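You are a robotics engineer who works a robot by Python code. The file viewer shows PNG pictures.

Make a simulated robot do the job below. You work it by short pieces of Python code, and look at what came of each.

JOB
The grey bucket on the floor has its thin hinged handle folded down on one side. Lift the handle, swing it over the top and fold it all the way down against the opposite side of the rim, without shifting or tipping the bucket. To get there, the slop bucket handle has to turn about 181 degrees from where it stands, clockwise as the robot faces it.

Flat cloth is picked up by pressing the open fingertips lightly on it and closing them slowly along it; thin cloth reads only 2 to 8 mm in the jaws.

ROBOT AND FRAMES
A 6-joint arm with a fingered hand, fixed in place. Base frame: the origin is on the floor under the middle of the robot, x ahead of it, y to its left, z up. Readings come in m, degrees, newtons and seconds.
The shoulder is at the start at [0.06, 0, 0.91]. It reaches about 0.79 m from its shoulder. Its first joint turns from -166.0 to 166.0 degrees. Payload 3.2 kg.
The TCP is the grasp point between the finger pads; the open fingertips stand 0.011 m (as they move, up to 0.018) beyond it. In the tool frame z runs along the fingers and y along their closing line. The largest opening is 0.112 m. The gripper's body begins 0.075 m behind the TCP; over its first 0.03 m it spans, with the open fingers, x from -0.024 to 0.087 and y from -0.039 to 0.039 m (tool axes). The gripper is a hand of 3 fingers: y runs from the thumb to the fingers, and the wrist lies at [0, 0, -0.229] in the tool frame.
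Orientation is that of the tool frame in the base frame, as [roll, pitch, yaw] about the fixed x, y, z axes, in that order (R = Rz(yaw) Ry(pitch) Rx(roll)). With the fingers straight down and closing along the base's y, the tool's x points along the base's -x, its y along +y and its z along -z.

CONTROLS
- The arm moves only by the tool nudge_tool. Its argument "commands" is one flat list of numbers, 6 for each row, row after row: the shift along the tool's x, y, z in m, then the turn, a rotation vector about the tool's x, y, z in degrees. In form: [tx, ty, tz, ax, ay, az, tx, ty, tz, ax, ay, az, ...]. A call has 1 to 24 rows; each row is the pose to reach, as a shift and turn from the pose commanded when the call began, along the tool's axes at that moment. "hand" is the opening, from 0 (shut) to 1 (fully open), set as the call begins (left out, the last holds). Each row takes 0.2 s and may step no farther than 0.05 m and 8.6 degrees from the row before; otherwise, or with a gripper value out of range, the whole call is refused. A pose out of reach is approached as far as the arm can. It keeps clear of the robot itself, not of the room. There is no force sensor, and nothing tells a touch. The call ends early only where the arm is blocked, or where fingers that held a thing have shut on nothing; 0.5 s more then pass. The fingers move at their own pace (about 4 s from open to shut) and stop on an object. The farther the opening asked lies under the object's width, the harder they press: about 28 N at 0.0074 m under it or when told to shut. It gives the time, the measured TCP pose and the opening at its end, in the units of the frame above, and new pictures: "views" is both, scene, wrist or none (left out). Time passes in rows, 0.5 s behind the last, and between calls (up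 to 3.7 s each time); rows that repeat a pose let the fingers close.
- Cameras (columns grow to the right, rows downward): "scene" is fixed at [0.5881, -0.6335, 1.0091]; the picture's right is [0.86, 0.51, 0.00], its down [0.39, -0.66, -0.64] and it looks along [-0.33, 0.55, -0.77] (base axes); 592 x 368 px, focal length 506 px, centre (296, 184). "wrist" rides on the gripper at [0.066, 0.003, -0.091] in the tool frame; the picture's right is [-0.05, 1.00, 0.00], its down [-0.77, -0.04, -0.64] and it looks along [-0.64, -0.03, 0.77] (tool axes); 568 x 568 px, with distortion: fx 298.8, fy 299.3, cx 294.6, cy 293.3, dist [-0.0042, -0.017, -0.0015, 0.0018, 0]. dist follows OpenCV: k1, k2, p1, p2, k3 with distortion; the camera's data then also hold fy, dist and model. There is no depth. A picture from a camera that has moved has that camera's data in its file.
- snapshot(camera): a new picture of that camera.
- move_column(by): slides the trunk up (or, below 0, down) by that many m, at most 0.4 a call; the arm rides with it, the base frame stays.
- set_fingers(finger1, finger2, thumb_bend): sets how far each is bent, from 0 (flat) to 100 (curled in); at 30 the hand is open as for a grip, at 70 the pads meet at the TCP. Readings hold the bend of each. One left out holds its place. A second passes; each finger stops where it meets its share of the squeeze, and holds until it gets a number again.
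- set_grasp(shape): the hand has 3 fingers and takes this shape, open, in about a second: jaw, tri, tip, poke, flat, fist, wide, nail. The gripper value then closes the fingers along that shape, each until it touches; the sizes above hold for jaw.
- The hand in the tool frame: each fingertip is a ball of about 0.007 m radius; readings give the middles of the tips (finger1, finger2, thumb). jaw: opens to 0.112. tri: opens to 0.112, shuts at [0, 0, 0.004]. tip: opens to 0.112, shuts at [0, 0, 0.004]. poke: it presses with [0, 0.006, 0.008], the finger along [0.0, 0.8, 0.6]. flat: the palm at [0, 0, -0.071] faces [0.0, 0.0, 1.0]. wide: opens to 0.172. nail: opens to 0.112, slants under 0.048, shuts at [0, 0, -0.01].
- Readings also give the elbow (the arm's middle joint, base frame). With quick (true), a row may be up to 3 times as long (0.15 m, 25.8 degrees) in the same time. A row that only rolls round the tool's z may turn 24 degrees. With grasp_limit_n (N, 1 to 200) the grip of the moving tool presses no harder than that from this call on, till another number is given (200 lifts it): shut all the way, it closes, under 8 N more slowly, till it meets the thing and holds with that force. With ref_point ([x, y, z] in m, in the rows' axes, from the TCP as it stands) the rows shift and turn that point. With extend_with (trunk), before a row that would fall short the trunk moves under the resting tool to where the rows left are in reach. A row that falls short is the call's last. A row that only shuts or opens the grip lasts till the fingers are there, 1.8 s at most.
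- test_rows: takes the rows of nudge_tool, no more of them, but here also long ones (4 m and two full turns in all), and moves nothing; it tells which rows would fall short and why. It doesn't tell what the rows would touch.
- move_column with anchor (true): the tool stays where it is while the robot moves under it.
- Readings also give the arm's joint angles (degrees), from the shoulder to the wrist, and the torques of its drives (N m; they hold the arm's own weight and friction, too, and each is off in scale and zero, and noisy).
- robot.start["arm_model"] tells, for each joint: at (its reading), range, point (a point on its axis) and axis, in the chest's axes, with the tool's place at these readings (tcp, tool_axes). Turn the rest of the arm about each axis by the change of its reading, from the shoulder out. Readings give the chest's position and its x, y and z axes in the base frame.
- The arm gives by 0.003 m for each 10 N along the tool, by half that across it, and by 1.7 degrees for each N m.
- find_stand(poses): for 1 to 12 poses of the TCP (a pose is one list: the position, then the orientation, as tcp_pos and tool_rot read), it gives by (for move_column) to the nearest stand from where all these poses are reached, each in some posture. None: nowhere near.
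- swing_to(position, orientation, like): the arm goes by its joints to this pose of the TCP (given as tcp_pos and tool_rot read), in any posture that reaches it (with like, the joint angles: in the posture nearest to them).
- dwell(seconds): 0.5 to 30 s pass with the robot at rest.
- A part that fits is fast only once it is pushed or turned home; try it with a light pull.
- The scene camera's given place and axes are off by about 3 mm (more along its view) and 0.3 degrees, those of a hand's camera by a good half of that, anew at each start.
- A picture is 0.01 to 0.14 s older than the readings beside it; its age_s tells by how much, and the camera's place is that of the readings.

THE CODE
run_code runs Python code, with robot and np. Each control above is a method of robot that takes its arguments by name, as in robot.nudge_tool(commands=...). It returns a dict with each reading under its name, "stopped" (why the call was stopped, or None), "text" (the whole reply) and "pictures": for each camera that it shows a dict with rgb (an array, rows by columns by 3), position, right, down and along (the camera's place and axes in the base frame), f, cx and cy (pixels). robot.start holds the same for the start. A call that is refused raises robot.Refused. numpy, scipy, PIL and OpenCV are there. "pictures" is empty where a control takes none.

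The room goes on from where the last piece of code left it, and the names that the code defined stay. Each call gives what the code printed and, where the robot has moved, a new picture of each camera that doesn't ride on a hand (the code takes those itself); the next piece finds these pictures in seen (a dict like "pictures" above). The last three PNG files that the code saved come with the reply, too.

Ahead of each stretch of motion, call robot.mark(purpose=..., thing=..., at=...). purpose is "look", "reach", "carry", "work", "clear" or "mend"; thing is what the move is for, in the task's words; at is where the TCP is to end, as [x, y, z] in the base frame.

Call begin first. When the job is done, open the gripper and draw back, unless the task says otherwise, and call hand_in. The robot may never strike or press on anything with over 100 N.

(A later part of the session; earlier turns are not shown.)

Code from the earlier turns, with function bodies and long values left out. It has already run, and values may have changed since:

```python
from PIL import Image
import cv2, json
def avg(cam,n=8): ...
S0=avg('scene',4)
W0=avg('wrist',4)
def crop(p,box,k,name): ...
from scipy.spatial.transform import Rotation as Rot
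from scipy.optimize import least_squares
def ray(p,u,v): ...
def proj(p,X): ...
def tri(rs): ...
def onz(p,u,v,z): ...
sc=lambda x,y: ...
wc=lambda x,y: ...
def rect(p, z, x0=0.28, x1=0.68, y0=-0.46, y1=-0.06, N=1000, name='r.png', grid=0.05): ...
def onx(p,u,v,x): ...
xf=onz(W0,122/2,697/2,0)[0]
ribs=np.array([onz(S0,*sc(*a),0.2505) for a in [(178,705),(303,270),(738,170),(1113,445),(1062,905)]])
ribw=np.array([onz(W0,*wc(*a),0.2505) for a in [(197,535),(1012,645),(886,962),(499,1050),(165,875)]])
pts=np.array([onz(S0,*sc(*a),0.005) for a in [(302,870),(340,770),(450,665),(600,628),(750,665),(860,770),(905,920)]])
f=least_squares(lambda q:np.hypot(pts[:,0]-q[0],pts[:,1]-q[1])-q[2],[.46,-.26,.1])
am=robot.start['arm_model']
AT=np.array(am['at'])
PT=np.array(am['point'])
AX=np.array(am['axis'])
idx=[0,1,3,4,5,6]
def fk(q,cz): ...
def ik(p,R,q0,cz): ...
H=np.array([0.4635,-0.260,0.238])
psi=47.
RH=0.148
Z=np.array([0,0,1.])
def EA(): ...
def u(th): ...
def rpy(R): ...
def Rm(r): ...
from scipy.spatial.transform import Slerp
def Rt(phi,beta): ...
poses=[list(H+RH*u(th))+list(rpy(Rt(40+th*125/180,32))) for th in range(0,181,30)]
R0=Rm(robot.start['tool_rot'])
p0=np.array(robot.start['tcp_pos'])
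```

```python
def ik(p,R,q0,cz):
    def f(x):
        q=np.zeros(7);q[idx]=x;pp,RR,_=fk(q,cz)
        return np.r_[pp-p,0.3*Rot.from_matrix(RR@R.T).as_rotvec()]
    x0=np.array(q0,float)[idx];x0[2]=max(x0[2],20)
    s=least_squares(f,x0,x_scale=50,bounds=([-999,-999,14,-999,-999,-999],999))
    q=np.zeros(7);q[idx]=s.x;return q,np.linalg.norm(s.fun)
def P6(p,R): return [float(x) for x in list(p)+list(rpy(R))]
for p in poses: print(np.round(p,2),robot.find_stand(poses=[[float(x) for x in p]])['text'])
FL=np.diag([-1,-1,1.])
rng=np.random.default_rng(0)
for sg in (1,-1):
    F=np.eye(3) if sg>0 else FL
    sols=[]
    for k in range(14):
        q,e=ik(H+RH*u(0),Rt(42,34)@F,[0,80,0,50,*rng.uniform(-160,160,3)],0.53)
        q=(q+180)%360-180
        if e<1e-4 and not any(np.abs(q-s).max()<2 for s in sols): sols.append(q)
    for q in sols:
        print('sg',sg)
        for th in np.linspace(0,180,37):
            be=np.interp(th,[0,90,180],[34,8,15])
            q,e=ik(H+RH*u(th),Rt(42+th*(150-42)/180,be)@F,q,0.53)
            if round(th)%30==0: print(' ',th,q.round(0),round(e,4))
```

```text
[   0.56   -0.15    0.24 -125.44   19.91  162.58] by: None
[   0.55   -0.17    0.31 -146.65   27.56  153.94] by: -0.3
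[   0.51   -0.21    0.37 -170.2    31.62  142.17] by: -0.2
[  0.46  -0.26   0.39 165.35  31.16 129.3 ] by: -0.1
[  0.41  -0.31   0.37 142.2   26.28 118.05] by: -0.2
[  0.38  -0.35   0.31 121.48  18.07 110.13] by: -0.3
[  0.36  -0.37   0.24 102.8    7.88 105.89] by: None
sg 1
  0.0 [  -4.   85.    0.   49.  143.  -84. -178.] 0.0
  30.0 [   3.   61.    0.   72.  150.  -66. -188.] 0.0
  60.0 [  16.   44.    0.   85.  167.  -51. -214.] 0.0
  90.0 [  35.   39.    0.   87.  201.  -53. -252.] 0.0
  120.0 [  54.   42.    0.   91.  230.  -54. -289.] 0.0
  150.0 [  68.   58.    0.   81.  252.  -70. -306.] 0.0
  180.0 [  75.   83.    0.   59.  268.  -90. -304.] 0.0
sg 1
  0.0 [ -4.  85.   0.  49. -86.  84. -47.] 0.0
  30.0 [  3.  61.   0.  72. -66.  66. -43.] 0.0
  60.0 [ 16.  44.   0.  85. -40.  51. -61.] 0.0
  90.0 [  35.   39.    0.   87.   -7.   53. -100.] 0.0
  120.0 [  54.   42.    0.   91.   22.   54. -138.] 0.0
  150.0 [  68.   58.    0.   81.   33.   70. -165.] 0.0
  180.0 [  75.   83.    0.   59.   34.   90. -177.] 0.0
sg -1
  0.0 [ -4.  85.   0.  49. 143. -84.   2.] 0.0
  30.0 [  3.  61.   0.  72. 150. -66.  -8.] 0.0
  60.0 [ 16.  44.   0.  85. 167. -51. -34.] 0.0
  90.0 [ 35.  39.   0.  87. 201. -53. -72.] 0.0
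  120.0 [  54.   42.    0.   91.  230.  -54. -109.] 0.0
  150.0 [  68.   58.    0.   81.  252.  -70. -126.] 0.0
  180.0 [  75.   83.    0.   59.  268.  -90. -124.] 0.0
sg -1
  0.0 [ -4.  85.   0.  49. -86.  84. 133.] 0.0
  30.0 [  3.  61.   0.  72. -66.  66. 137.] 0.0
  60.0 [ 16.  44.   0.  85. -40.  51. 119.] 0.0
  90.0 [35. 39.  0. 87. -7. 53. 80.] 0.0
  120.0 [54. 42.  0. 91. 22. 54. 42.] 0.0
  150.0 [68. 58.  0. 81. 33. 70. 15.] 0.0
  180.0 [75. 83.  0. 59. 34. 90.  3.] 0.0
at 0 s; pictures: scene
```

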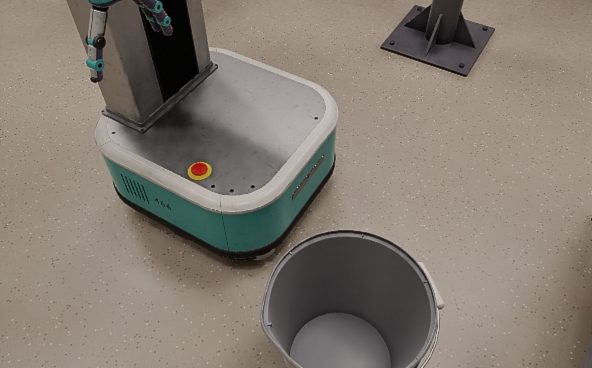

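```python
cur_p=np.array([0.1034,-0.2595,0.6112]);cur_R=Rm([180,0,180])
def rows_for(poses):
    out=[]
    for p,R in poses:
        out+=list(cur_R.T@(p-cur_p))+list(Rot.from_matrix(cur_R.T@R).as_rotvec(degrees=True))
    return [float(x) for x in out]
dz=0.385
for ph,be in ((42,34),(40,30),(35,36),(30,40)):
    p=H+RH*u(0)+dz*Z;R=Rt(ph,be)
    print(ph,be,np.linalg.norm(p-0.229*R[:,2]-[0.06,0,0.9112]),robot.test_rows(commands=rows_for([(p,R)]))['text'])
print(robot.test_rows(commands=rows_for([(H+RH*u(0),Rt(42,34))]))['text'])
for ph in (135,145,155,165,175):
    for be in (0,10,20,30):
        R=Rt(ph,be);p=H+RH*u(180)
        q,e=ik(p,R,[75,83,0,59,34,90,-177],0.526)
        print(ph,be,q.round(0),round(e,4),round(np.linalg.norm(p-0.229*R[:,2]-[0.06,0,0.526]),3))
```

```text
42 34 0.5334116318219987 would fall short: row 1 (row 1: joint 6 at its end (1 is at the shoulder); short by 0.061 m and 7.0 degrees; another posture of the arm reaches the last pose; with extend_with the robot looks for a place from which the rows are in reach)
fingertips at the last pose, as now bent (base frame): [[0.584, -0.123, 0.57], [0.601, -0.128, 0.577], [0.536, -0.186, 0.667]]
40 30 0.5496637712640664 would fall short: row 1 (row 1: joint 6 at its end (1 is at the shoulder); short by 0.133 m and 17.0 degrees; another posture of the arm reaches the last pose; with extend_with the robot looks for a place from which the rows are in reach)
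fingertips at the last pose, as now bent (base frame): [[0.582, -0.124, 0.569], [0.6, -0.13, 0.575], [0.536, -0.185, 0.668]]
35 36 0.5434046767870436 would fall short: row 1 (row 1: joint 6 at its end (1 is at the shoulder); short by 0.048 m and 6.0 degrees; another posture of the arm reaches the last pose; with extend_with the robot looks for a place from which the rows are in reach)
fingertips at the last pose, as now bent (base frame): [[0.579, -0.128, 0.566], [0.598, -0.132, 0.572], [0.54, -0.182, 0.672]]
30 40 0.5423617649646092 would fall short: row 1 (row 1: joint 6 at its end (1 is at the shoulder); short by 0.025 m and 3.0 degrees; another posture of the arm reaches the last pose; with extend_with the robot looks for a place from which the rows are in reach)
fingertips at the last pose, as now bent (base frame): [[0.576, -0.133, 0.563], [0.595, -0.135, 0.57], [0.543, -0.179, 0.675]]
would fall short: row 1 (row 1: joint 6 at its end (1 is at the shoulder); short by 0.17 m and 17.0 degrees; the last pose is in reach with the trunk moved by -0.35 m; with extend_with the robot looks for a place from which the rows are in reach)
fingertips at the last pose, as now bent (base frame): [[0.584, -0.123, 0.185], [0.601, -0.128, 0.192], [0.536, -0.186, 0.282]]
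135 0 [  68.   82.    0.   47.   13.   94. -162.] 0.0 0.538
135 10 [  70.   74.    0.   67.   29.   76. -168.] 0.0 0.503
135 20 [  72.   69.    0.   81.   47.   65. -179.] 0.0 0.469
135 30 [  73.   67.    0.   92.   67.   61. -196.] 0.0 0.437
145 0 [  71.   93.    0.   27.   10.  112. -167.] 0.0 0.557
145 10 [  73.   81.    0.   56.   28.   90. -172.] 0.0 0.523
145 20 [  74.   76.    0.   73.   44.   78. -181.] 0.0 0.49
145 30 [  75.   73.    0.   85.   60.   72. -194.] 0.0 0.457
155 0 [  73.  103.    0.   14.    9.  126. -172.] 0.0128 0.577
155 10 [  75.   91.    0.   42.   25.  105. -175.] 0.0 0.544
155 20 [  76.   83.    0.   63.   40.   92. -182.] 0.0 0.511
155 30 [  77.   79.    0.   77.   55.   84. -192.] 0.0 0.478
165 0 [  74.  106.    0.   14.   12.  132. -177.] 0.029 0.597
165 10 [  76.  107.    0.   14.   21.  125. -173.] 0.0028 0.565
165 20 [  77.   92.    0.   51.   38.  105. -183.] 0.0 0.532
165 30 [  78.   86.    0.   68.   51.   96. -191.] 0.0 0.499
175 0 [  75.  109.    0.   14.   14.  139. -183.] 0.0452 0.616
175 10 [  77.  111.    0.   14.   24.  131. -177.] 0.0191 0.585
175 20 [  78.  103.    0.   35.   35.  119. -181.] 0.0 0.552
175 30 [  79.   94.    0.   59.   48.  108. -190.] 0.0 0.519
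at 0 s; pictures: scene
```

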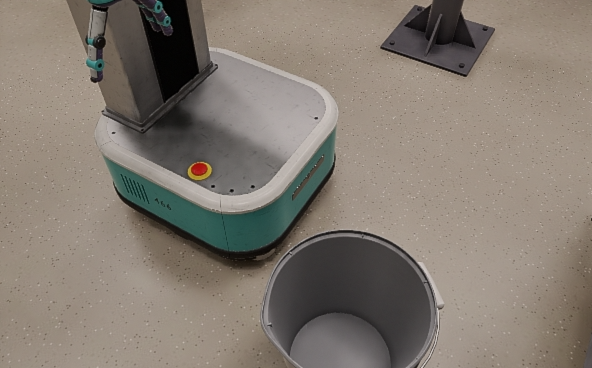

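```python
R0=Rm(robot.start['tool_rot']);p0=np.array(robot.start['tcp_pos'])
CAM={k:R0.T@np.array(W0[k]) for k in ('right','down','along')};CAM['position']=R0.T@(W0['position']-p0)
def vcam(p,R):
    c={k:W0[k] for k in ('f','fy','cx','cy','dist')}
    for k in ('right','down','along'): c[k]=R@CAM[k]
    c['position']=p+R@CAM['position'];return c
e_,a_=EA()
pA=np.array([0.45,-0.175,0.40]);RA=Rt(75,8)
c=vcam(pA,RA);G=H+RH*u(0)
print(c['position'])
print('grip',proj(c,[G+.042*a_,G-.042*a_]),'hinges',proj(c,[H+.145*a_,H-.145*a_]),'spout',proj(c,[H-.148*e_+.02*Z]))
print('tips',proj(c,[pA+RA@[.01,.03,.008],pA+RA@[-.01,.03,.008],pA+RA@[0,-.03,.008]]))
qA,e=ik(pA+dz*Z,RA,[20,40,0,100,-50,40,-60],0.9112);print(qA,e)
def ease(n): 
    t=np.arange(1,n+1)/n; v=np.minimum(1,np.minimum(t-.5/n,1-t+.5/n)/0.25); return np.cumsum(v)/v.sum()
path=[fk(AT+(qA-AT)*s,0.9112)[:2] for s in ease(15)]
def steps(path,p,R):
    m=[];
    for pp,RR in path:
        m.append((np.linalg.norm(pp-p),np.degrees(Rot.from_matrix(R.T@RR).magnitude())));p,R=pp,RR
    return np.max(m,0)
print(steps(path,cur_p,cur_R));print(np.array([p for p,_ in path]))
print(robot.test_rows(commands=rows_for(path))['text'])
ext=[(G+dz*Z+0.022*a_+0.03*u(40),Rt(40,34)),(G+dz*Z+0.022*a_,Rt(40,34))]
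for th,ph,be,ro in ((30,58,25,0),(60,76,14,0),(90,95,8,0),(120,113,10,2),(150,132,12,6),(180,150,15,12)):
    ext.append((H+RH*u(th)+dz*Z+0.022*a_,Rt(ph,be)@Rot.from_euler('z',ro,degrees=True).as_matrix()))
print(robot.test_rows(commands=rows_for(path+ext))['text'])
q=qA
for p,R in ext:
    q,e=ik(p,R,q,0.9112);print(q.round(0),round(e,4))
```

```text
[ 0.409 -0.104  0.477]
grip [[479.231 168.751]
 [442.791 257.157]] hinges [[271.998 -20.222]
 [294.271 303.189]] spout [[138.498 197.995]]
tips [[373.549 239.829]
 [367.628 282.641]
 [219.227 268.009]]
[ 15.195  34.155   0.     93.588 -38.235  63.186 -67.565] 8.914890475020164e-10
[0.047 4.468]
[[ 0.106 -0.262  0.612]
 [ 0.113 -0.27   0.615]
 [ 0.127 -0.282  0.62 ]
 [ 0.15  -0.297  0.63 ]
 [ 0.179 -0.308  0.642]
 [ 0.212 -0.314  0.656]
 [ 0.247 -0.315  0.671]
 [ 0.283 -0.308  0.688]
 [ 0.32  -0.296  0.705]
 [ 0.355 -0.276  0.724]
 [ 0.389 -0.25   0.743]
 [ 0.418 -0.221  0.761]
 [ 0.437 -0.196  0.774]
 [ 0.447 -0.18   0.782]
 [ 0.45  -0.175  0.785]]
every row is in reach
fingertips at the last pose, as now bent (base frame): [[0.483, -0.126, 0.762], [0.498, -0.139, 0.765], [0.408, -0.221, 0.797]]
every row is in reach
fingertips at the last pose, as now bent (base frame): [[0.373, -0.331, 0.674], [0.383, -0.348, 0.673], [0.321, -0.363, 0.565]]
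[ -8.  83.   0.  49. -86.  90. -51.] 0.0
[ -7.  82.   0.  56. -87.  85. -44.] 0.0
[  1.  59.   0.  76. -68.  67. -41.] 0.0
[ 15.  43.   0.  87. -41.  55. -61.] 0.0
[ 34.  35.   0.  93.  -8.  50. -98.] 0.0
[  54.   39.    0.   97.   23.   51. -136.] 0.0
[  69.   55.    0.   88.   34.   69. -162.] 0.0
[  76.   79.    0.   68.   35.   88. -169.] 0.0
at 0 s; pictures: scene
```

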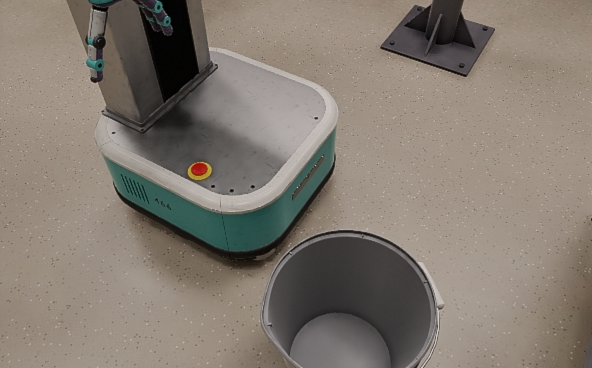

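```python
pA=np.array([0.49,-0.125,0.40]);RA=Rt(70,3)
c=vcam(pA,RA);print('grip',proj(c,[G+.042*a_,G-.042*a_]),'hinges',proj(c,[H+.145*a_,H-.145*a_]),'spout',proj(c,[H-.148*e_+.02*Z]))
qA,e=ik(pA+dz*Z,RA,[20,40,0,100,-50,40,-60],0.9112);print(qA,e)
pe=pA+dz*Z
path=[]
for s in ease(16):
    p,R=fk(AT+(qA-AT)*s,0.9112)[:2]; path.append((p,R))
print(steps(path,cur_p,cur_R))
if steps(path,cur_p,cur_R)[0]>0.049: path=[fk(AT+(qA-AT)*s,0.9112)[:2] for s in ease(18)]
t=robot.test_rows(commands=rows_for(path))['text'];print(t)
assert t.startswith('every')
def go(path,**kw):
    global cur_p,cur_R,last
    r=robot.nudge_tool(commands=rows_for(path),**kw);last=r
    cur_p,cur_R=path[-1]
    print(r['text']);print('err',np.array(r['tcp_pos'])-cur_p,Rot.from_matrix(cur_R.T@Rm(r['tool_rot'])).as_rotvec(degrees=True))
    return r
robot.mark(purpose='reach',thing='bucket handle',at=[float(x) for x in pA])
r=go(path,hand=0.42)
assert not r['stopped']
r=robot.move_column(by=max(-dz,r['trunk travel left (down, up)'][0]+0.005));print(r['text']);last=r
W1=avg('wrist',4);crop(W1,(0,0,568,568),2,'w.png')
```

```text
grip [[403.968 188.887]
 [386.64  272.815]] hinges [[212.934  26.455]
 [261.545 313.033]] spout [[119.075 206.517]]
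[  7.175  45.029   0.     73.868 -43.525  84.984 -71.643] 8.975854154545131e-10
[0.054 4.607]
every row is in reach
fingertips at the last pose, as now bent (base frame): [[0.521, -0.077, 0.758], [0.536, -0.091, 0.759], [0.449, -0.169, 0.802]]
t: 4.0
tcp_pos: [0.49, -0.1246, 0.7846]
tool_rot: [-159.8, 2.9, 138.2]
width: 0.0459
shape: jaw
bend: [53.0, 53.0, 54.0]
fingertips: [[0.0104, 0.0297, 0.0047], [-0.0104, 0.0295, 0.005], [0.0002, -0.031, 0.0037]]
joint angles: [7.1, 44.9, 0.0, 74.1, -43.6, 84.8, -71.6]
joint torques: [0.91, -12.66, -1.04, -3.78, 0.01, 0.22, -0.29]
elbow: [0.2908, -0.0269, 1.095]
joints allow a turn about the tool's z of: [240.0, -100.0]
trunk travel left (down, up): [-0.393, 0.197]
chest position: [0.0003, 0.0, 0.9112]
chest axes: [[1.0, 0.0, 0.0], [0.0, 1.0, -0.0001], [0.0, 0.0001, 1.0]]
err [ 0.  0. -0.] [ 0.166 -0.136 -0.134]
t: 8.9
tcp_pos: [0.4895, -0.1248, 0.398]
tool_rot: [-160.0, 2.8, 138.2]
width: 0.0459
shape: jaw
bend: [53.0, 53.0, 54.0]
fingertips: [[0.0104, 0.0297, 0.0047], [-0.0104, 0.0295, 0.005], [0.0002, -0.031, 0.0037]]
joint angles: [7.2, 44.9, 0.0, 73.8, -43.6, 85.1, -71.9]
joint torques: [0.78, -12.88, -0.84, -4.07, -0.13, 0.36, -0.24]
elbow: [0.2915, -0.0306, 0.7104]
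trunk travel left (down, up): [-0.008, 0.582]
chest position: [-0.0008, -0.0004, 0.5245]
chest axes: [[1.0, 0.0, -0.0001], [0.0, 1.0, -0.0001], [0.0001, 0.0001, 1.0]]
at 9 s; pictures: scene, w.png
```

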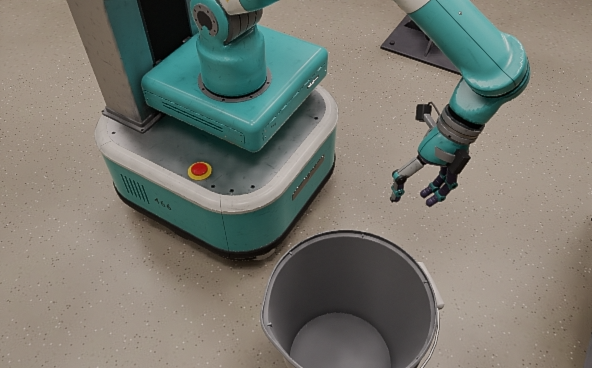

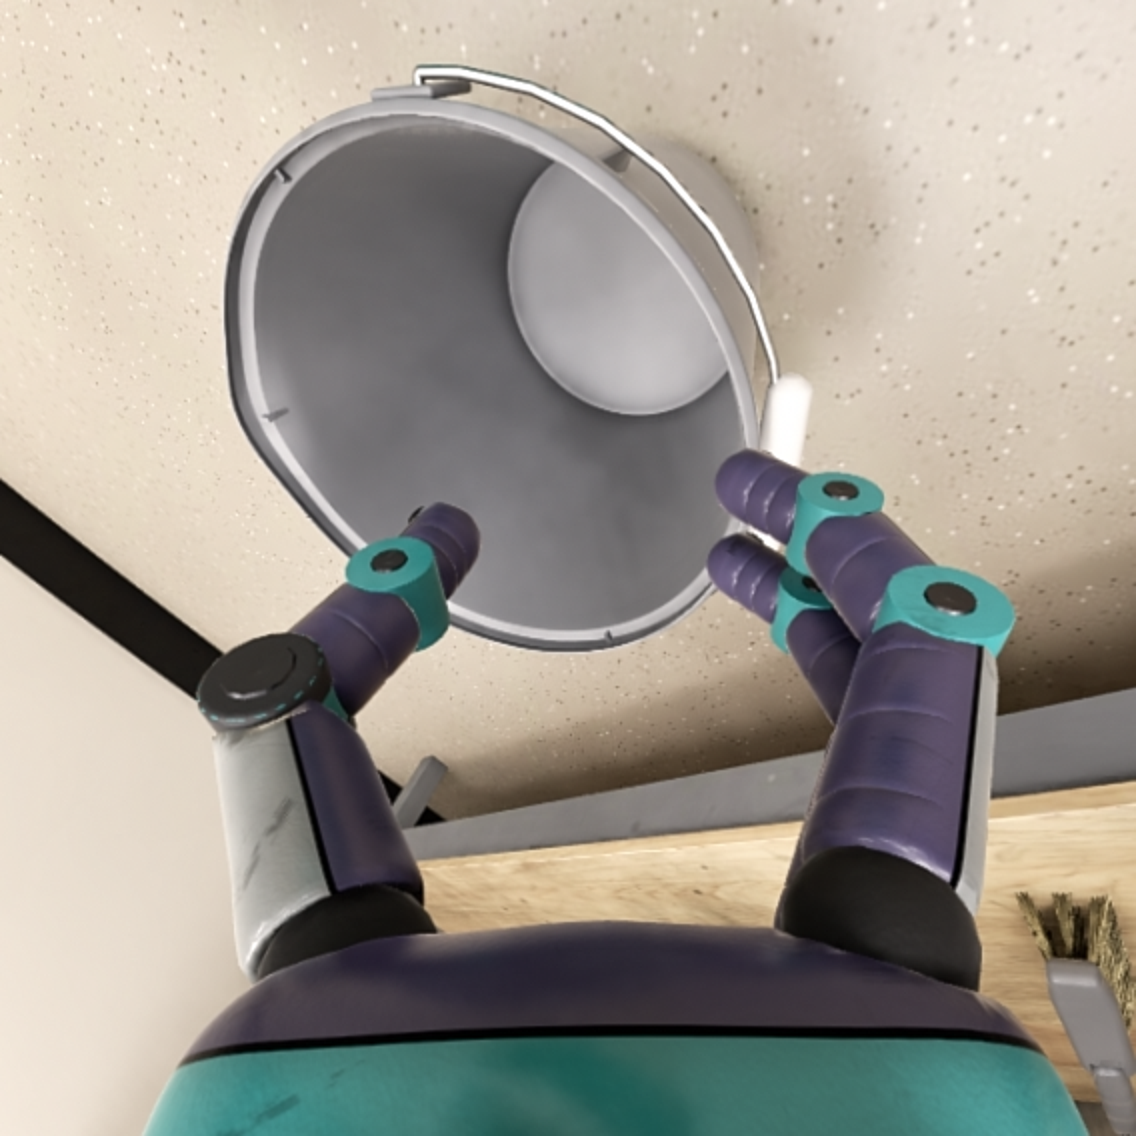

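```python
cur_p=cur_p+np.array([-0.0005,0,0.398-0.785]);CZ=0.5245
crop(W1,(170,15,340,105),8,'a.png');crop(W1,(330,150,450,330),7,'b.png');crop(W1,(100,70,340,340),5,'c.png')
def intool(uv,x):
    c=vcam(np.zeros(3),np.eye(3));o,d=ray(c,*uv);return o+d*(x-o[0])/d[0]
for uv,x in [((950,597),.02),((839,490),.0195),((745,480),.0104),((737,563),-.0104),((255,668),.011),((388,560),.0095),((448,533),0)]:
    print(intool((uv[0]/2-.5,uv[1]/2-.5),x))
```

```text
[ 0.02   0.043 -0.038]
[ 0.02   0.038 -0.012]
[0.01  0.029 0.008]
[-0.01   0.031  0.01 ]
[ 0.011 -0.043 -0.037]
[ 0.01  -0.033 -0.012]
[ 0.    -0.029  0.009]
at 9 s; pictures: a.png, b.png, c.png
```

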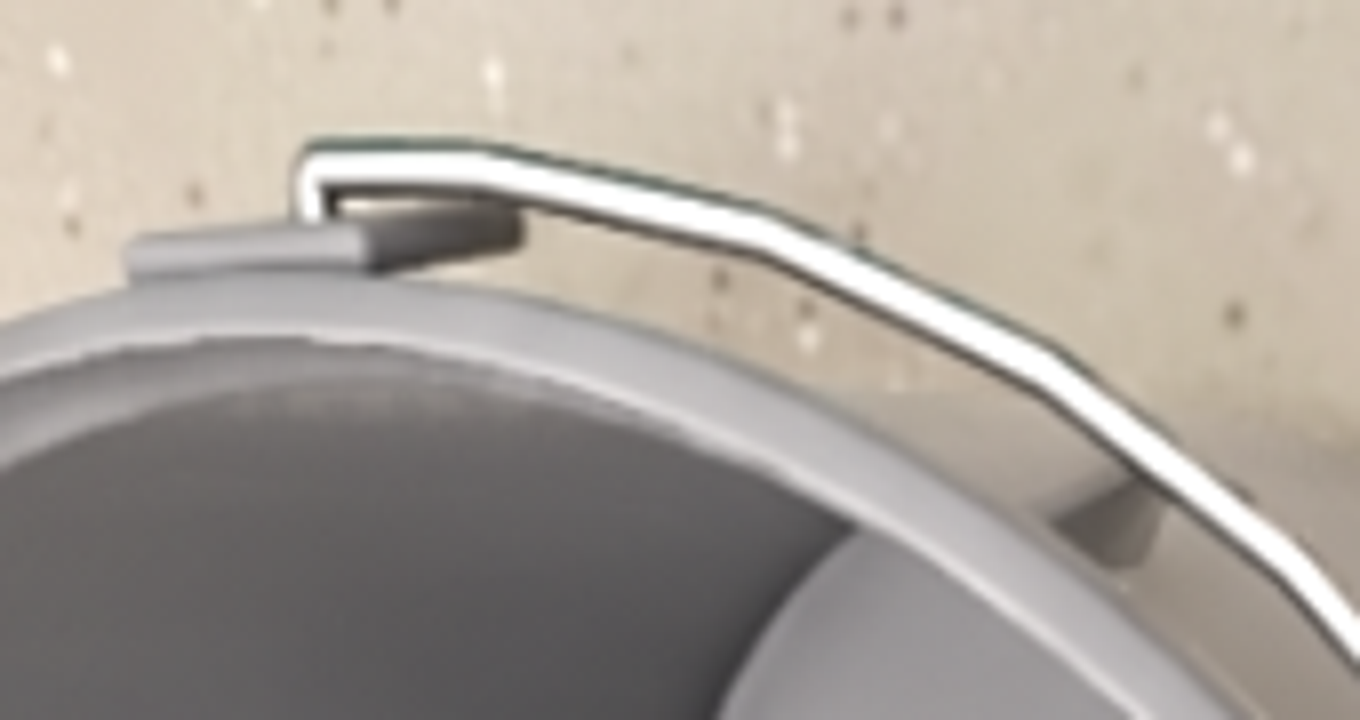

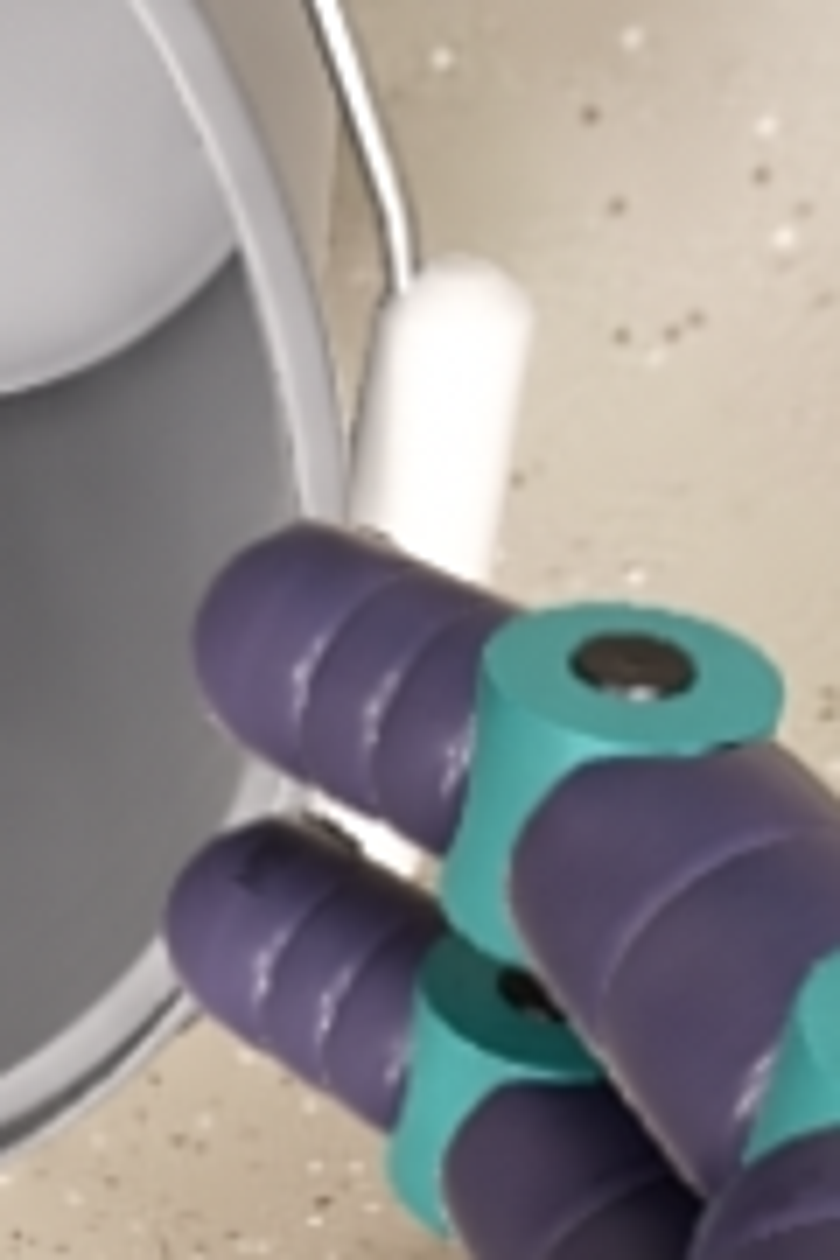

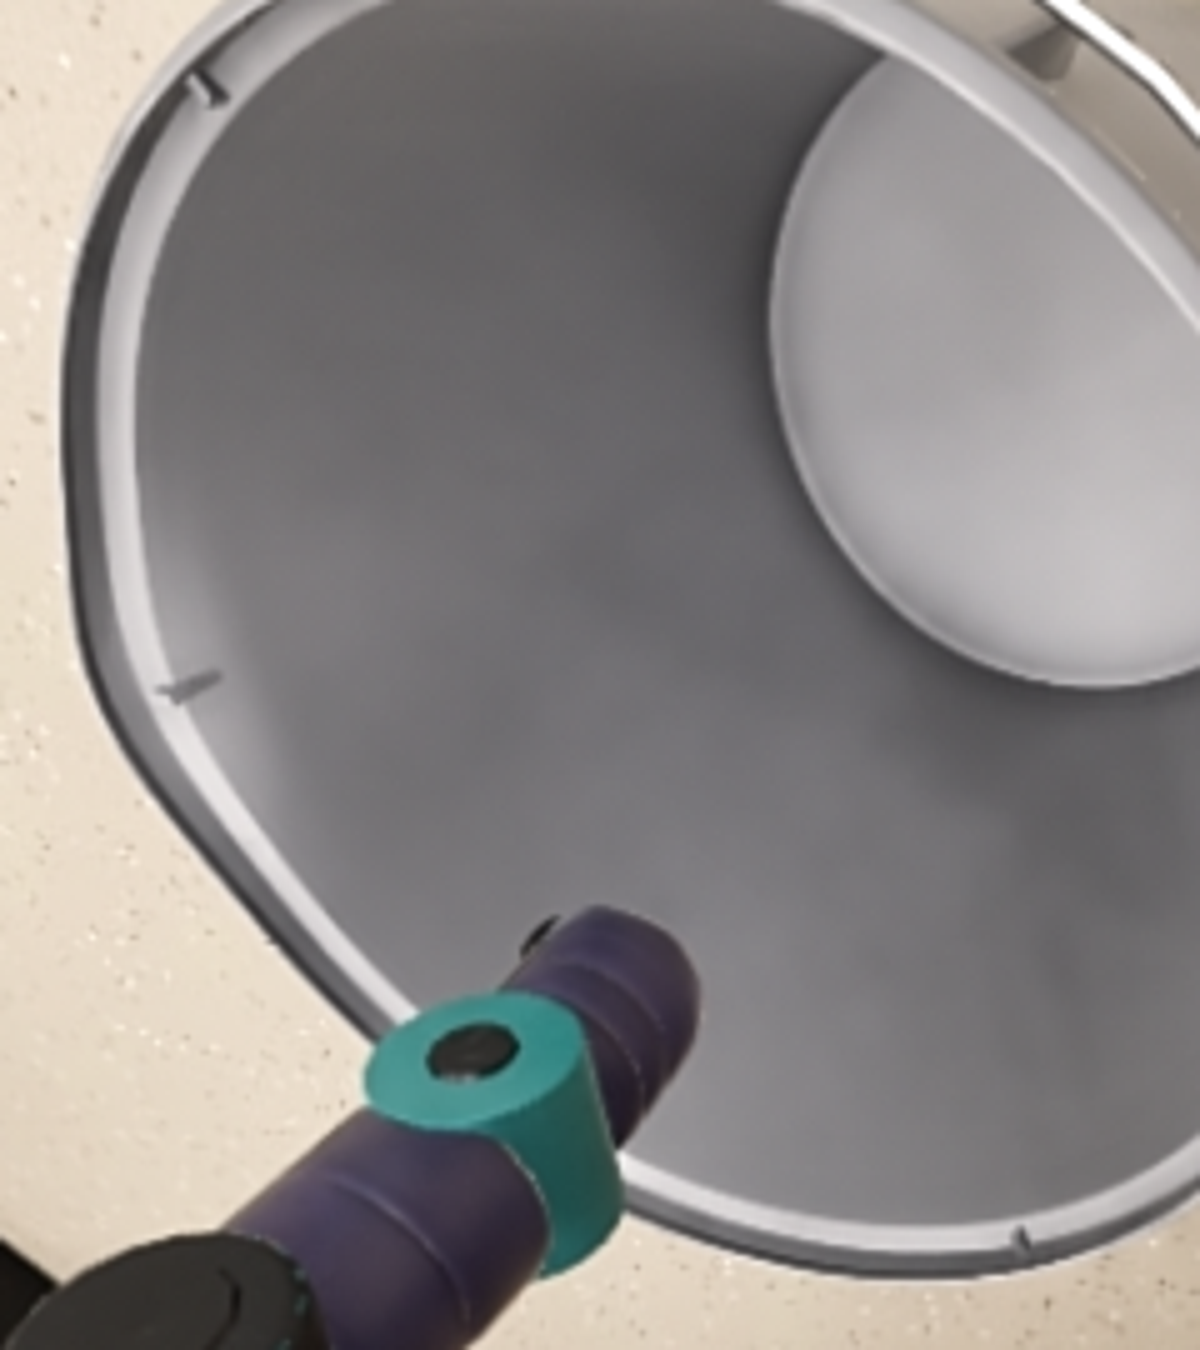

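```python
ca=lambda x,y:(170+x/8-.5,15+y/8-.5)
cb=lambda x,y:(330+x/7-.5,150+y/7-.5)
cc=lambda x,y:(100+x/5-.5,70+y/5-.5)
def pert(p,d):
    B=np.stack([p['right'],p['down'],p['along']],1);B2=B@Rot.from_rotvec(d[3:]).as_matrix()
    q=dict(p);q['position']=p['position']+B@d[:3];q['right'],q['down'],q['along']=B2.T;return q
names=['cx','cy','psi','rr','zr','rt','zt','ah','zh','Rg','zg','L','rg','rb','zb']
x0=np.r_[.4635,-.26,47,.134,.25,.14,.258,.15,.238,.15,.24,.042,.009,.1,.006,np.zeros(12)]
def unpack(x):
    m=dict(zip(names,x));ps=np.radians(m['psi'])
    m['e']=np.array([np.cos(ps),np.sin(ps),0]);m['a']=np.array([-np.sin(ps),np.cos(ps),0]);m['C']=np.array([m['cx'],m['cy'],0])
    return m
def res(x):
    m=unpack(x);e,a,C=m['e'],m['a'],m['C']
    s=pert(S0,x[15:21]);w0=pert(W0,x[21:27]);w1=pert(W1,x[21:27])
    pol=lambda r,an,z:C+r*(np.cos(np.radians(an))*e+np.sin(np.radians(an))*a)+z*Z
    out=[]
    def pt(c,X,uv,w=1): out.extend(w*(proj(c,X)[0]-np.array(uv)))
    for an,uv in ((180,(178,705)),(120,(303,270)),(60,(738,170)),(0,(1113,445)),(-60,(1062,905))): pt(s,pol(m['rr'],an,m['zr']),sc(*uv))
    for an,uv in ((180,(197,535)),(0,(886,962)),(-60,(499,1050)),(-120,(165,875))): pt(w0,pol(m['rr'],an,m['zr']),wc(*uv))
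    for an,uv in ((180,(180,690)),(120,(208,90)),(-60,(1021,1241))): pt(w1,pol(m['rr'],an,m['zr']),cc(*uv),.7)
    pt(w1,pol(m['ah'],90,m['zh']),ca(318,170));pt(w0,pol(m['ah'],90,m['zh']),wc(930,445))
    def circ(c,uvs,r,z,w):
        for uv in uvs: X=onz(c,*uv,z);out.append(w*(np.linalg.norm((X-C)[:2])-r))
    circ(w1,[ca(0,322),ca(130,283),ca(560,308),ca(800,405),ca(1050,550),ca(1230,705),cb(205,20),cb(290,240),cb(338,430),cc(100,180),cc(900,1283),cc(1150,1243),cc(700,1243)],m['rt'],m['zt'],1000)
    circ(s,[sc(630,126),sc(900,178),sc(350,205),sc(180,400),sc(1185,640),sc(1130,420),sc(1140,830)],m['rt'],m['zt'],600)
    circ(w0,[wc(590,385),wc(800,425),wc(1054,740),wc(580,1090),wc(100,730),wc(250,1005),wc(900,990)],m['rt'],m['zt'],400)
    circ(w1,[cc(768,320),cc(800,165),cc(815,515),cc(950,648),cc(1100,688),cb(130,347)],m['rb'],m['zb'],500)
    circ(s,[sc(*q) for q in [(302,870),(340,770),(450,665),(600,628),(750,665),(860,770),(905,920)]],m['rb'],m['zb'],400)
    circ(w0,[wc(560,540),wc(400,490),wc(730,488)],m['rb'],m['zb'],300)
    Gc=pol(m['Rg'],0,m['zg'])
    def edge(c,uv,w):
        o,d=ray(c,*uv);n=np.cross(d,a);n/=np.linalg.norm(n);out.append(w*(abs((Gc-o)@n)-m['rg']))
    for uv in [cb(530,340),cb(492,570),cb(378,330),cb(352,490)]: edge(w1,uv,1000)
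    for uv in [sc(1105,335),sc(1222,565)]: edge(s,uv,600)
    pt(s,Gc-m['L']*a,sc(1203,586),.7)
    pt(w1,Gc+m['L']*a,cb(460,305),.5)
    out.extend(x[15:18]/[.003,.003,.005]);out.extend(x[18:21]/np.radians(.3));out.extend(x[21:24]/[.0017,.0017,.003]);out.extend(x[24:27]/np.radians(.2))
    return np.array(out)
f=least_squares(res,x0,x_scale=np.r_[[.01]*2,1,[.01]*24]);M=unpack(f.x);XF=f.x
sd=np.sqrt(np.diag(np.linalg.inv(f.jac.T@f.jac)))
for n,v,s_ in zip(names,f.x,sd): print(n,round(v,4),'+-',round(s_,4))
print(f.x[15:]*1000);print(f.fun.round(1))
```

```text
cx 0.4648 +- 0.0015
cy -0.2657 +- 0.0016
psi 47.1134 +- 0.2598
rr 0.1346 +- 0.0008
zr 0.2502 +- 0.0022
rt 0.1398 +- 0.0007
zt 0.2591 +- 0.0021
ah 0.1458 +- 0.0009
zh 0.2423 +- 0.0025
Rg 0.1448 +- 0.0009
zg 0.235 +- 0.0041
L 0.0409 +- 0.0021
rg 0.0089 +- 0.0005
rb 0.1006 +- 0.0016
zb 0.0062 +- 0.0047
[ 0.286  1.913  0.008 -4.837 -3.694  3.126 -1.075 -0.385 -3.349 -0.996 -2.789  1.752]
[ 0.1 -1.1  0.3  0.8 -0.2 -0.5 -0.2 -0.2  1.1  0.1  0.   0.2 -0.1  0.3 -0.4  0.5 -0.1  0.  -0.3  0.7  1.1 -0.3  0.6 -0.5 -0.1  0.  -0.1 -0.1 -0.3  0.   0.
 -0.3  0.4  0.7  0.2 -0.6 -0.1 -1.4 -0.6  0.9  0.2 -0.2  2.5 -0.2 -0.1 -0.5 -0.6 -0.2  0.6  0.5  0.1  0.3 -0.6  0.7 -0.3  0.2  0.5  0.8 -0.3 -0.4  0.1  0.3
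 -0.5 -0.9 -0.6  0.5  0.5 -0.2 -0.2 -0.4  0.2 -0.6  0.7  0.   0.1  0.  -0.4 -0.4  0.3  0.1  0.1  0.1  0.6  0.  -0.9 -0.7  0.6 -0.6 -0.2 -1.1 -0.3 -0.8  0.5]
at 9 s; pictures: none, as the robot has not moved
```

```python
psi=M['psi'];H=M['C']+M['zh']*Z;RH=0.145;e_,a_=EA();SO=0.02
G0=M['C']+M['Rg']*e_+M['zg']*Z
def eaz(X): X=np.array(X)-[H[0],H[1],0];return np.array([X@e_,X@a_,X[2]])
RB=Rt(65,8);FB=np.array([0,0.0297,0.0047])
pB=G0+SO*a_+0.023*e_+0.002*Z-RB@FB
def bez(P,s):
    P=[np.array(p) for p in P]
    while len(P)>1: P=[(1-s)*P[i]+s*P[i+1] for i in range(len(P)-1)]
    return P[0]
sl=Slerp([0,1],Rot.from_matrix([cur_R,RB]))
path=[(bez([cur_p,pB+0.06*Z+0.004*e_,pB],s),sl(min(1,s*1.3)).as_matrix()) for s in ease(10)]
q=np.array(last['joint angles'])
for p,R in path:
    q,er=ik(p,R,q,CZ);print(eaz(p+R@FB),eaz(p+R@[0,-.031,.0037]),q.round(0),round(er,4))
t=robot.test_rows(commands=rows_for(path))['text'];print(t,steps(path,cur_p,cur_R))
assert t.startswith('every')
robot.mark(purpose='reach',thing='bucket handle',at=[float(x) for x in pB])
r=go(path)
W2=avg('wrist',4);crop(W2,(0,0,568,568),2,'w.png')
```

```text
[0.148 0.074 0.379] [0.091 0.075 0.401] [  7.  46.   0.  73. -44.  85. -71.] 0.0
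[0.151 0.066 0.366] [0.095 0.066 0.388] [  7.  49.   0.  71. -44.  84. -71.] 0.0
[0.157 0.053 0.344] [0.101 0.054 0.367] [  7.  54.   0.  66. -45.  84. -70.] 0.0
[0.161 0.043 0.324] [0.105 0.043 0.348] [  7.  58.   0.  62. -47.  84. -69.] 0.0
[0.165 0.034 0.304] [0.109 0.034 0.329] [  6.  62.   0.  58. -48.  83. -68.] 0.0
[0.167 0.028 0.285] [0.112 0.028 0.311] [  6.  66.   0.  55. -49.  83. -68.] 0.0
[0.168 0.023 0.267] [0.113 0.023 0.293] [  6.  69.   0.  52. -50.  82. -67.] 0.0
[0.168 0.021 0.25 ] [0.114 0.021 0.276] [  6.  72.   0.  50. -50.  82. -66.] 0.0
[0.168 0.02  0.24 ] [0.113 0.02  0.267] [  6.  74.   0.  49. -50.  81. -66.] 0.0
[0.168 0.02  0.237] [0.113 0.02  0.264] [  6.  74.   0.  49. -50.  81. -65.] 0.0
every row is in reach
fingertips at the last pose, as now bent (base frame): [[0.557, -0.123, 0.237], [0.573, -0.136, 0.239], [0.528, -0.169, 0.265]] [0.025 1.215]
t: 11.3
tcp_pos: [0.5466, -0.146, 0.2563]
tool_rot: [-154.8, 7.0, 140.5]
width: 0.0459
shape: jaw
bend: [53.0, 53.0, 54.0]
fingertips: [[0.0104, 0.0297, 0.0047], [-0.0104, 0.0295, 0.005], [0.0002, -0.031, 0.0037]]
joint angles: [6.0, 74.3, 0.0, 48.2, -49.8, 81.4, -66.0]
joint torques: [0.64, -14.95, -0.82, -3.42, -0.13, 0.19, -0.2]
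elbow: [0.3508, -0.0304, 0.5713]
joints allow a turn about the tool's z of: [230.0, -100.0]
trunk travel left (down, up): [-0.008, 0.582]
chest position: [-0.0008, -0.0004, 0.5248]
chest axes: [[1.0, 0.0, 0.0], [0.0, 1.0, 0.0], [0.0, 0.0, 1.0]]
err [-0.     0.001  0.002] [-0.014  0.228 -0.094]
at 11 s; pictures: scene, w.png
```

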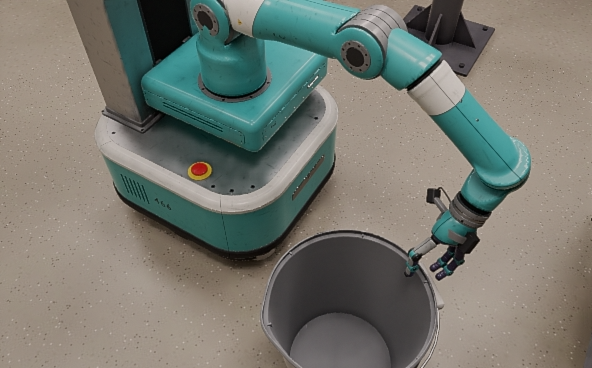

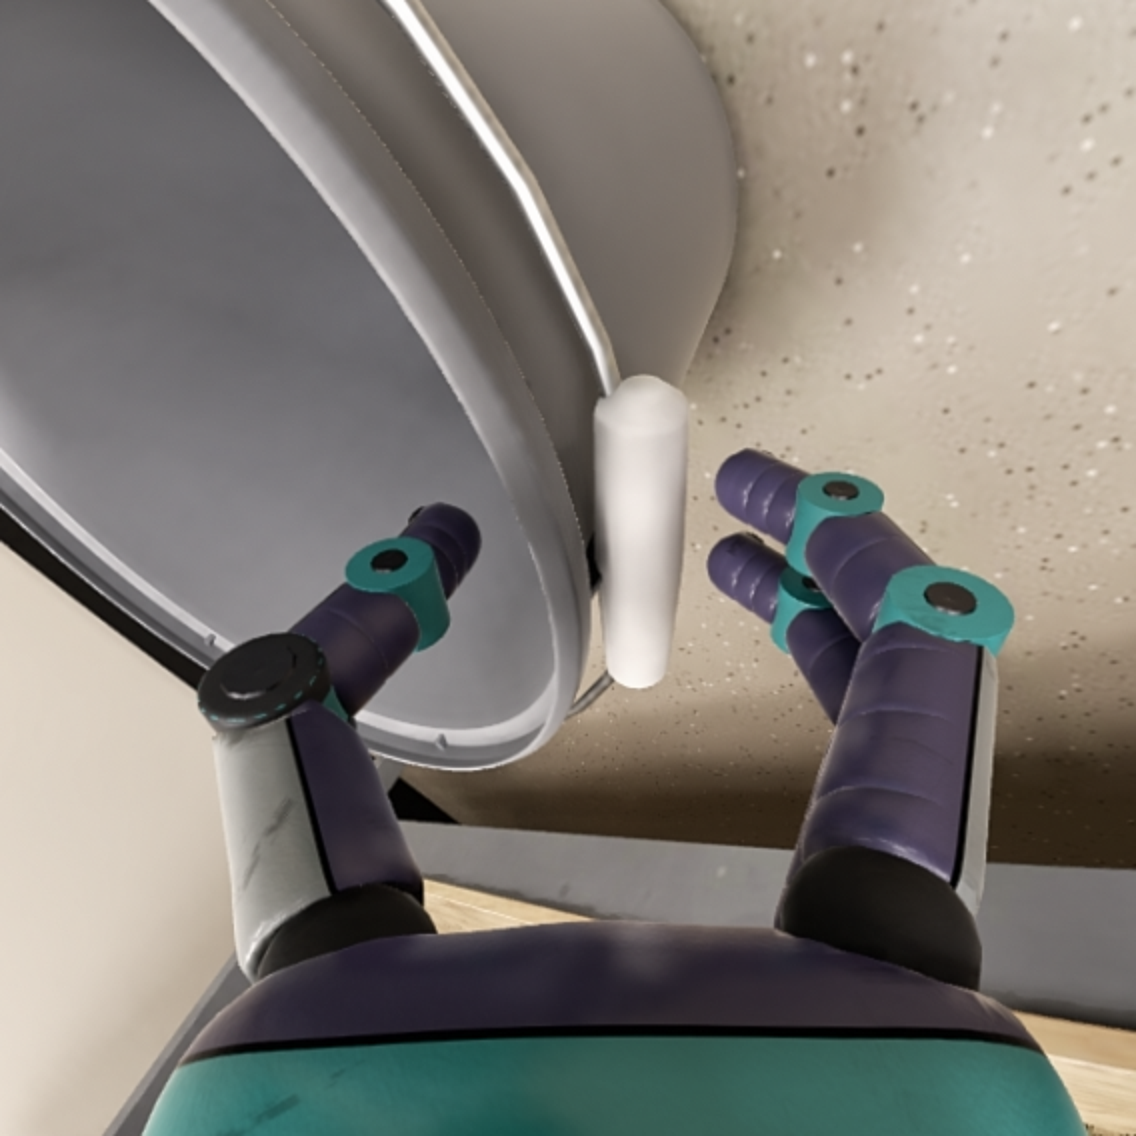

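```python
h2=lambda x,y:(x/2-.5,y/2-.5)
def res2(x):
    m=unpack(x);e,a,C=m['e'],m['a'],m['C']
    w2=pert(W2,x[21:27]);out=list(res(x))
    pol=lambda r,an,z:C+r*(np.cos(np.radians(an))*e+np.sin(np.radians(an))*a)+z*Z
    def pt(c,X,uv,w=1): out.extend(w*(proj(c,X)[0]-np.array(uv)))
    pt(w2,pol(m['rr'],-60,m['zr']),h2(441,741));pt(w2,pol(m['rr'],-120,m['zr']),h2(211,640))
    Gc=pol(m['Rg'],0,m['zg'])
    for uv in [h2(596,500),h2(687,500),h2(599,570),h2(682,570)]:
        o,d=ray(w2,*uv);n=np.cross(d,a);n/=np.linalg.norm(n);out.append(2000*(abs((Gc-o)@n)-m['rg']))
    pt(w2,Gc+m['L']*a,h2(641,407),.5);pt(w2,Gc-m['L']*a,h2(637,670),.5)
    for uv in [h2(470,770),h2(400,762)]:
        X=onz(w2,*uv,m['zt']);out.append(600*(np.linalg.norm((X-C)[:2])-m['rt']))
    return np.array(out)
f=least_squares(res2,XF,x_scale=np.r_[[.01]*2,1,[.01]*24],loss='soft_l1');M2=unpack(f.x);XF2=f.x
sd=np.sqrt(np.diag(np.linalg.inv(f.jac.T@f.jac)))
for n,v,s_ in zip(names,f.x,sd): print(n,round(v,4),'+-',round(s_,4))
print(f.x[15:]*1000);print(f.fun.round(1))
w2=pert(W2,XF2[21:27]);w1=pert(W1,XF2[21:27])
for n,p1,p2 in [('kink1',cb(396,222),h2(598,345)),('kink2',h2(748,290),h2(523,183)),('entry',cb(404,290),h2(611,393))]:
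    X,er=tri([ray(w1,*p1),ray(w2,*p2)]);print(n,eaz(X).round(4),np.round(er,4))
crop(W2,(240,140,400,390),5,'w.png')
S2=avg('scene',3);crop(S2,(380,210,490,330),9,'s.png')
print(proj(pert(S2,XF2[15:21]),[np.array(last['tcp_pos'])+Rm(last['tool_rot'])@np.array(t) for t in last['fingertips']])*9+4.5-np.array([380,210])*9)
```

```text
cx 0.4658 +- 0.0015
cy -0.2649 +- 0.002
psi 47.1125 +- 0.2696
rr 0.134 +- 0.0007
zr 0.2524 +- 0.0021
rt 0.1392 +- 0.0007
zt 0.2612 +- 0.0022
ah 0.1451 +- 0.0009
zh 0.2439 +- 0.0026
Rg 0.1444 +- 0.0008
zg 0.2373 +- 0.0022
L 0.0415 +- 0.001
rg 0.0094 +- 0.0003
rb 0.1002 +- 0.0017
zb 0.0097 +- 0.0047
[ 0.703  1.423  0.511 -4.088 -2.396  2.668 -1.138 -0.439 -3.249 -4.199 -1.637  1.567]
[ 0.3 -1.2  0.3  0.9 -0.3 -0.3 -0.4 -0.1  0.9  0.   0.3  0.5 -0.2  0.2 -0.3  0.4  0.2  0.1 -0.7  0.8  0.6 -0.3  0.5 -0.3  0.  -0.1 -0.1  0.2 -0.4 -0.   0.1
 -0.2  0.5  0.8  0.2 -0.6 -0.3 -1.9 -1.2  0.4 -0.4  0.1  2.8  0.  -0.  -0.3 -0.3 -0.1  1.   0.8  0.2  0.5 -0.4  0.9 -0.2 -0.1  0.1  0.7 -0.2 -0.2  0.2  0.2
 -0.5 -1.  -0.5  0.7  0.7  0.  -0.1 -0.4  0.2 -1.7 -0.4 -0.1 -0.1 -0.2 -0.6 -0.3  0.6  0.4 -0.   0.2  0.5  0.1 -0.8 -0.5  0.5 -0.7 -0.3 -1.1 -1.2 -0.5  0.4
  0.9  0.  -0.5 -0.4 -0.1  0.3  0.1  1.   0.4 -0.   0.1 -0.5 -0.1  2.4]
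kink1 [0.136 0.05  0.235] [0.001 0.001]
kink2 [0.122 0.074 0.232] [0.001 0.001]
entry [0.138 0.041 0.235] [0. 0.]
[[474.755 503.925]
 [529.715 586.87 ]
 [263.937 542.847]]
at 11 s; pictures: w.png, s.png
```

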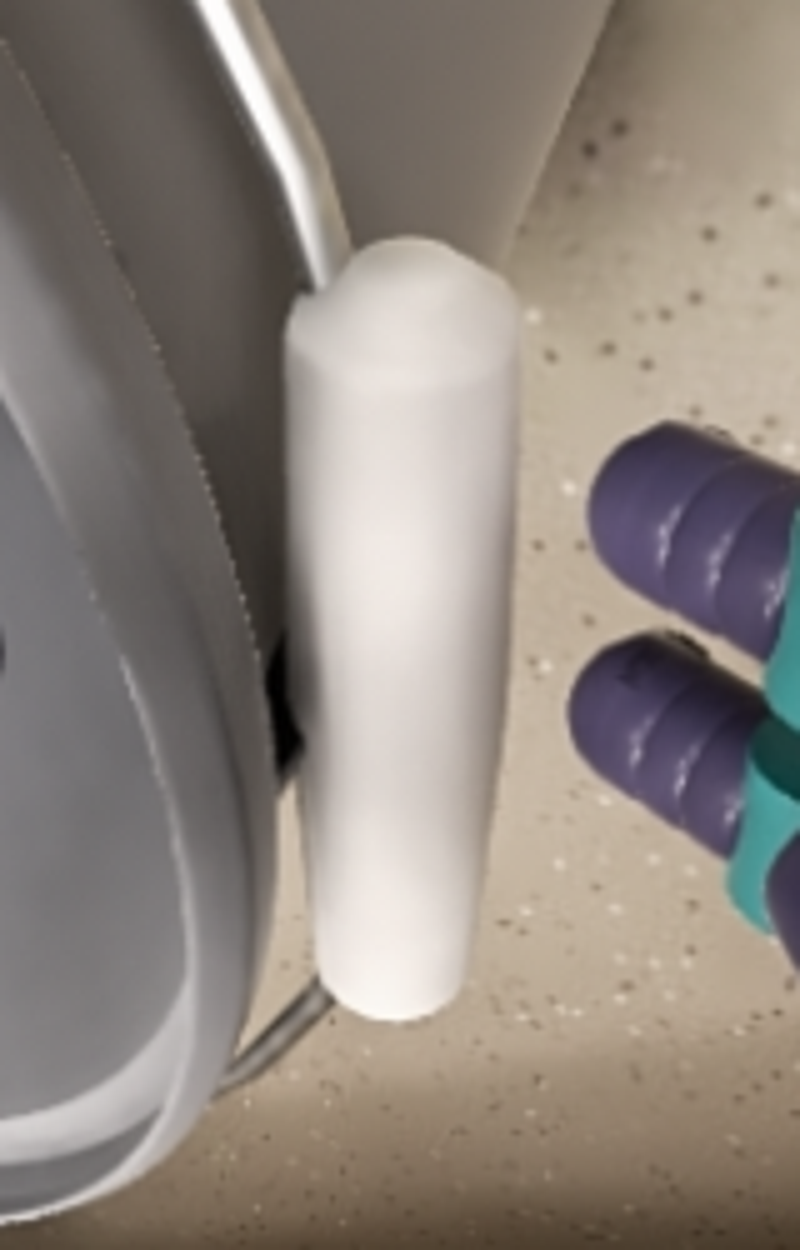

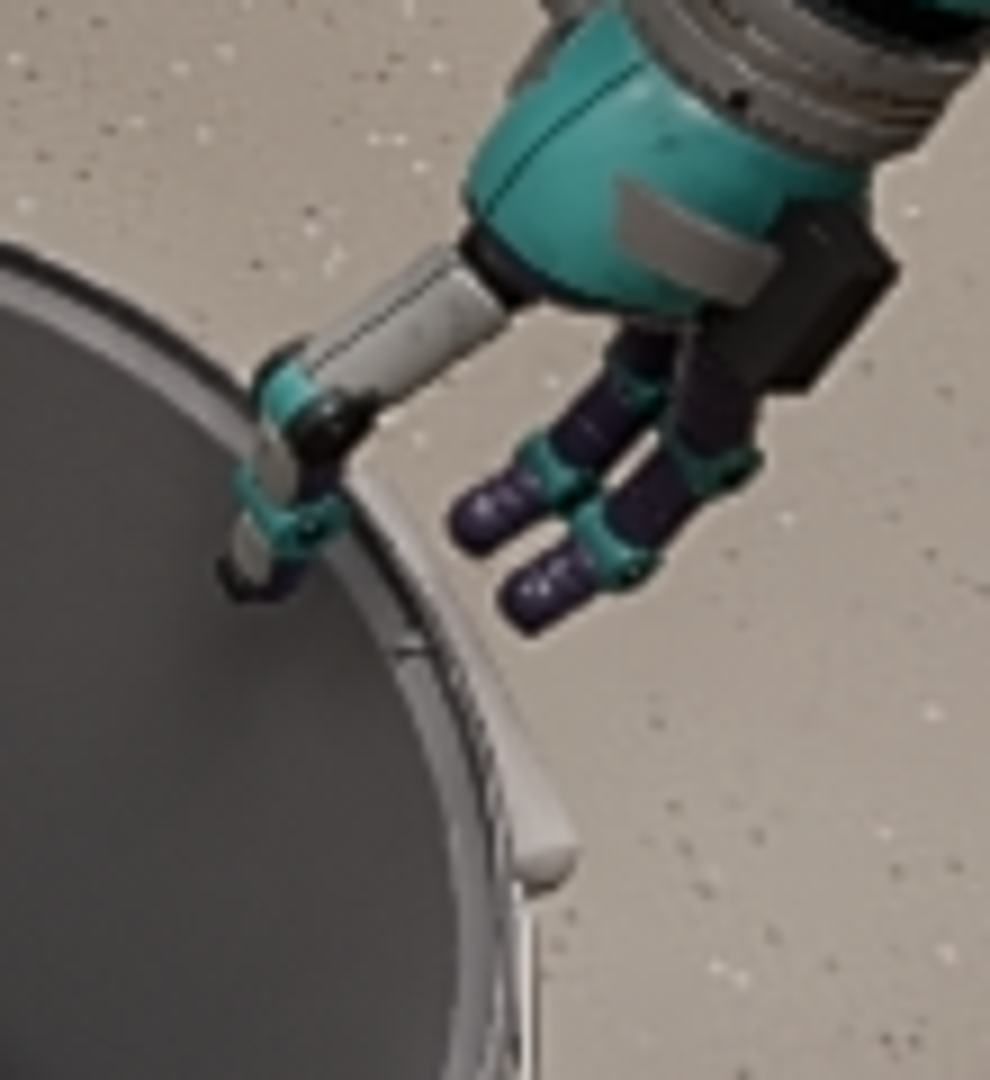

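```python
def overlay(p,d,box,k,name,th=None,m=None):
    m=m or M2;c=pert(p,d)
    im=np.array(Image.fromarray(p['rgb']).crop(box).resize((int((box[2]-box[0])*k),int((box[3]-box[1])*k)),Image.BICUBIC))
    def dots(X,col):
        X=np.array(X);X=X[(X-c['position'])@c['along']>0.5*np.linalg.norm(X-c['position'],axis=1)]
        if len(X)==0: return
        for q in (proj(c,X)+.5-box[:2])*k: cv2.circle(im,(int(round(q[0])),int(round(q[1]))),1,col,-1)
    an=np.linspace(0,2*np.pi,180)
    dots([m['C']+m['rt']*(np.cos(t)*m['e']+np.sin(t)*m['a'])+m['zt']*Z for t in an],(255,0,0))
    for t in np.radians(np.arange(0,360,60)): dots([m['C']+(m['rr']+dr)*(np.cos(t)*m['e']+np.sin(t)*m['a'])+m['zr']*Z for dr in np.linspace(-.001,.001,5)],(0,255,255))
    R=Rm(last['tool_rot']);P=np.array(last['tcp_pos'])
    for t in last['fingertips']:
        X=P+R@np.array(t);v=X-c['position'];v/=np.linalg.norm(v);b1=np.cross(v,c['right']);b1/=np.linalg.norm(b1);b2=np.cross(v,b1)
        dots([X+.007*(np.cos(t)*b1+np.sin(t)*b2) for t in an[::5]],(255,255,0))
    if th is not None:
        Gc=m['C']+m['zh']*Z+np.hypot(m['Rg'],m['zg']-m['zh'])*u(th)
        for s in (-m['L'],0,m['L']): dots([Gc+s*m['a']+(m['rg'] if s==0 else .008)*u(np.degrees(t)) for t in an[::5]],(0,200,0))
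    Image.fromarray(im).save(name)
TH0=np.degrees(np.arctan2(M2['zg']-M2['zh'],M2['Rg']));print(TH0)
overlay(W2,XF2[21:27],(180,150,440,400),4.5,'w.png',TH0)
```

```text
-2.6171913162372817
at 11 s; pictures: w.png
```

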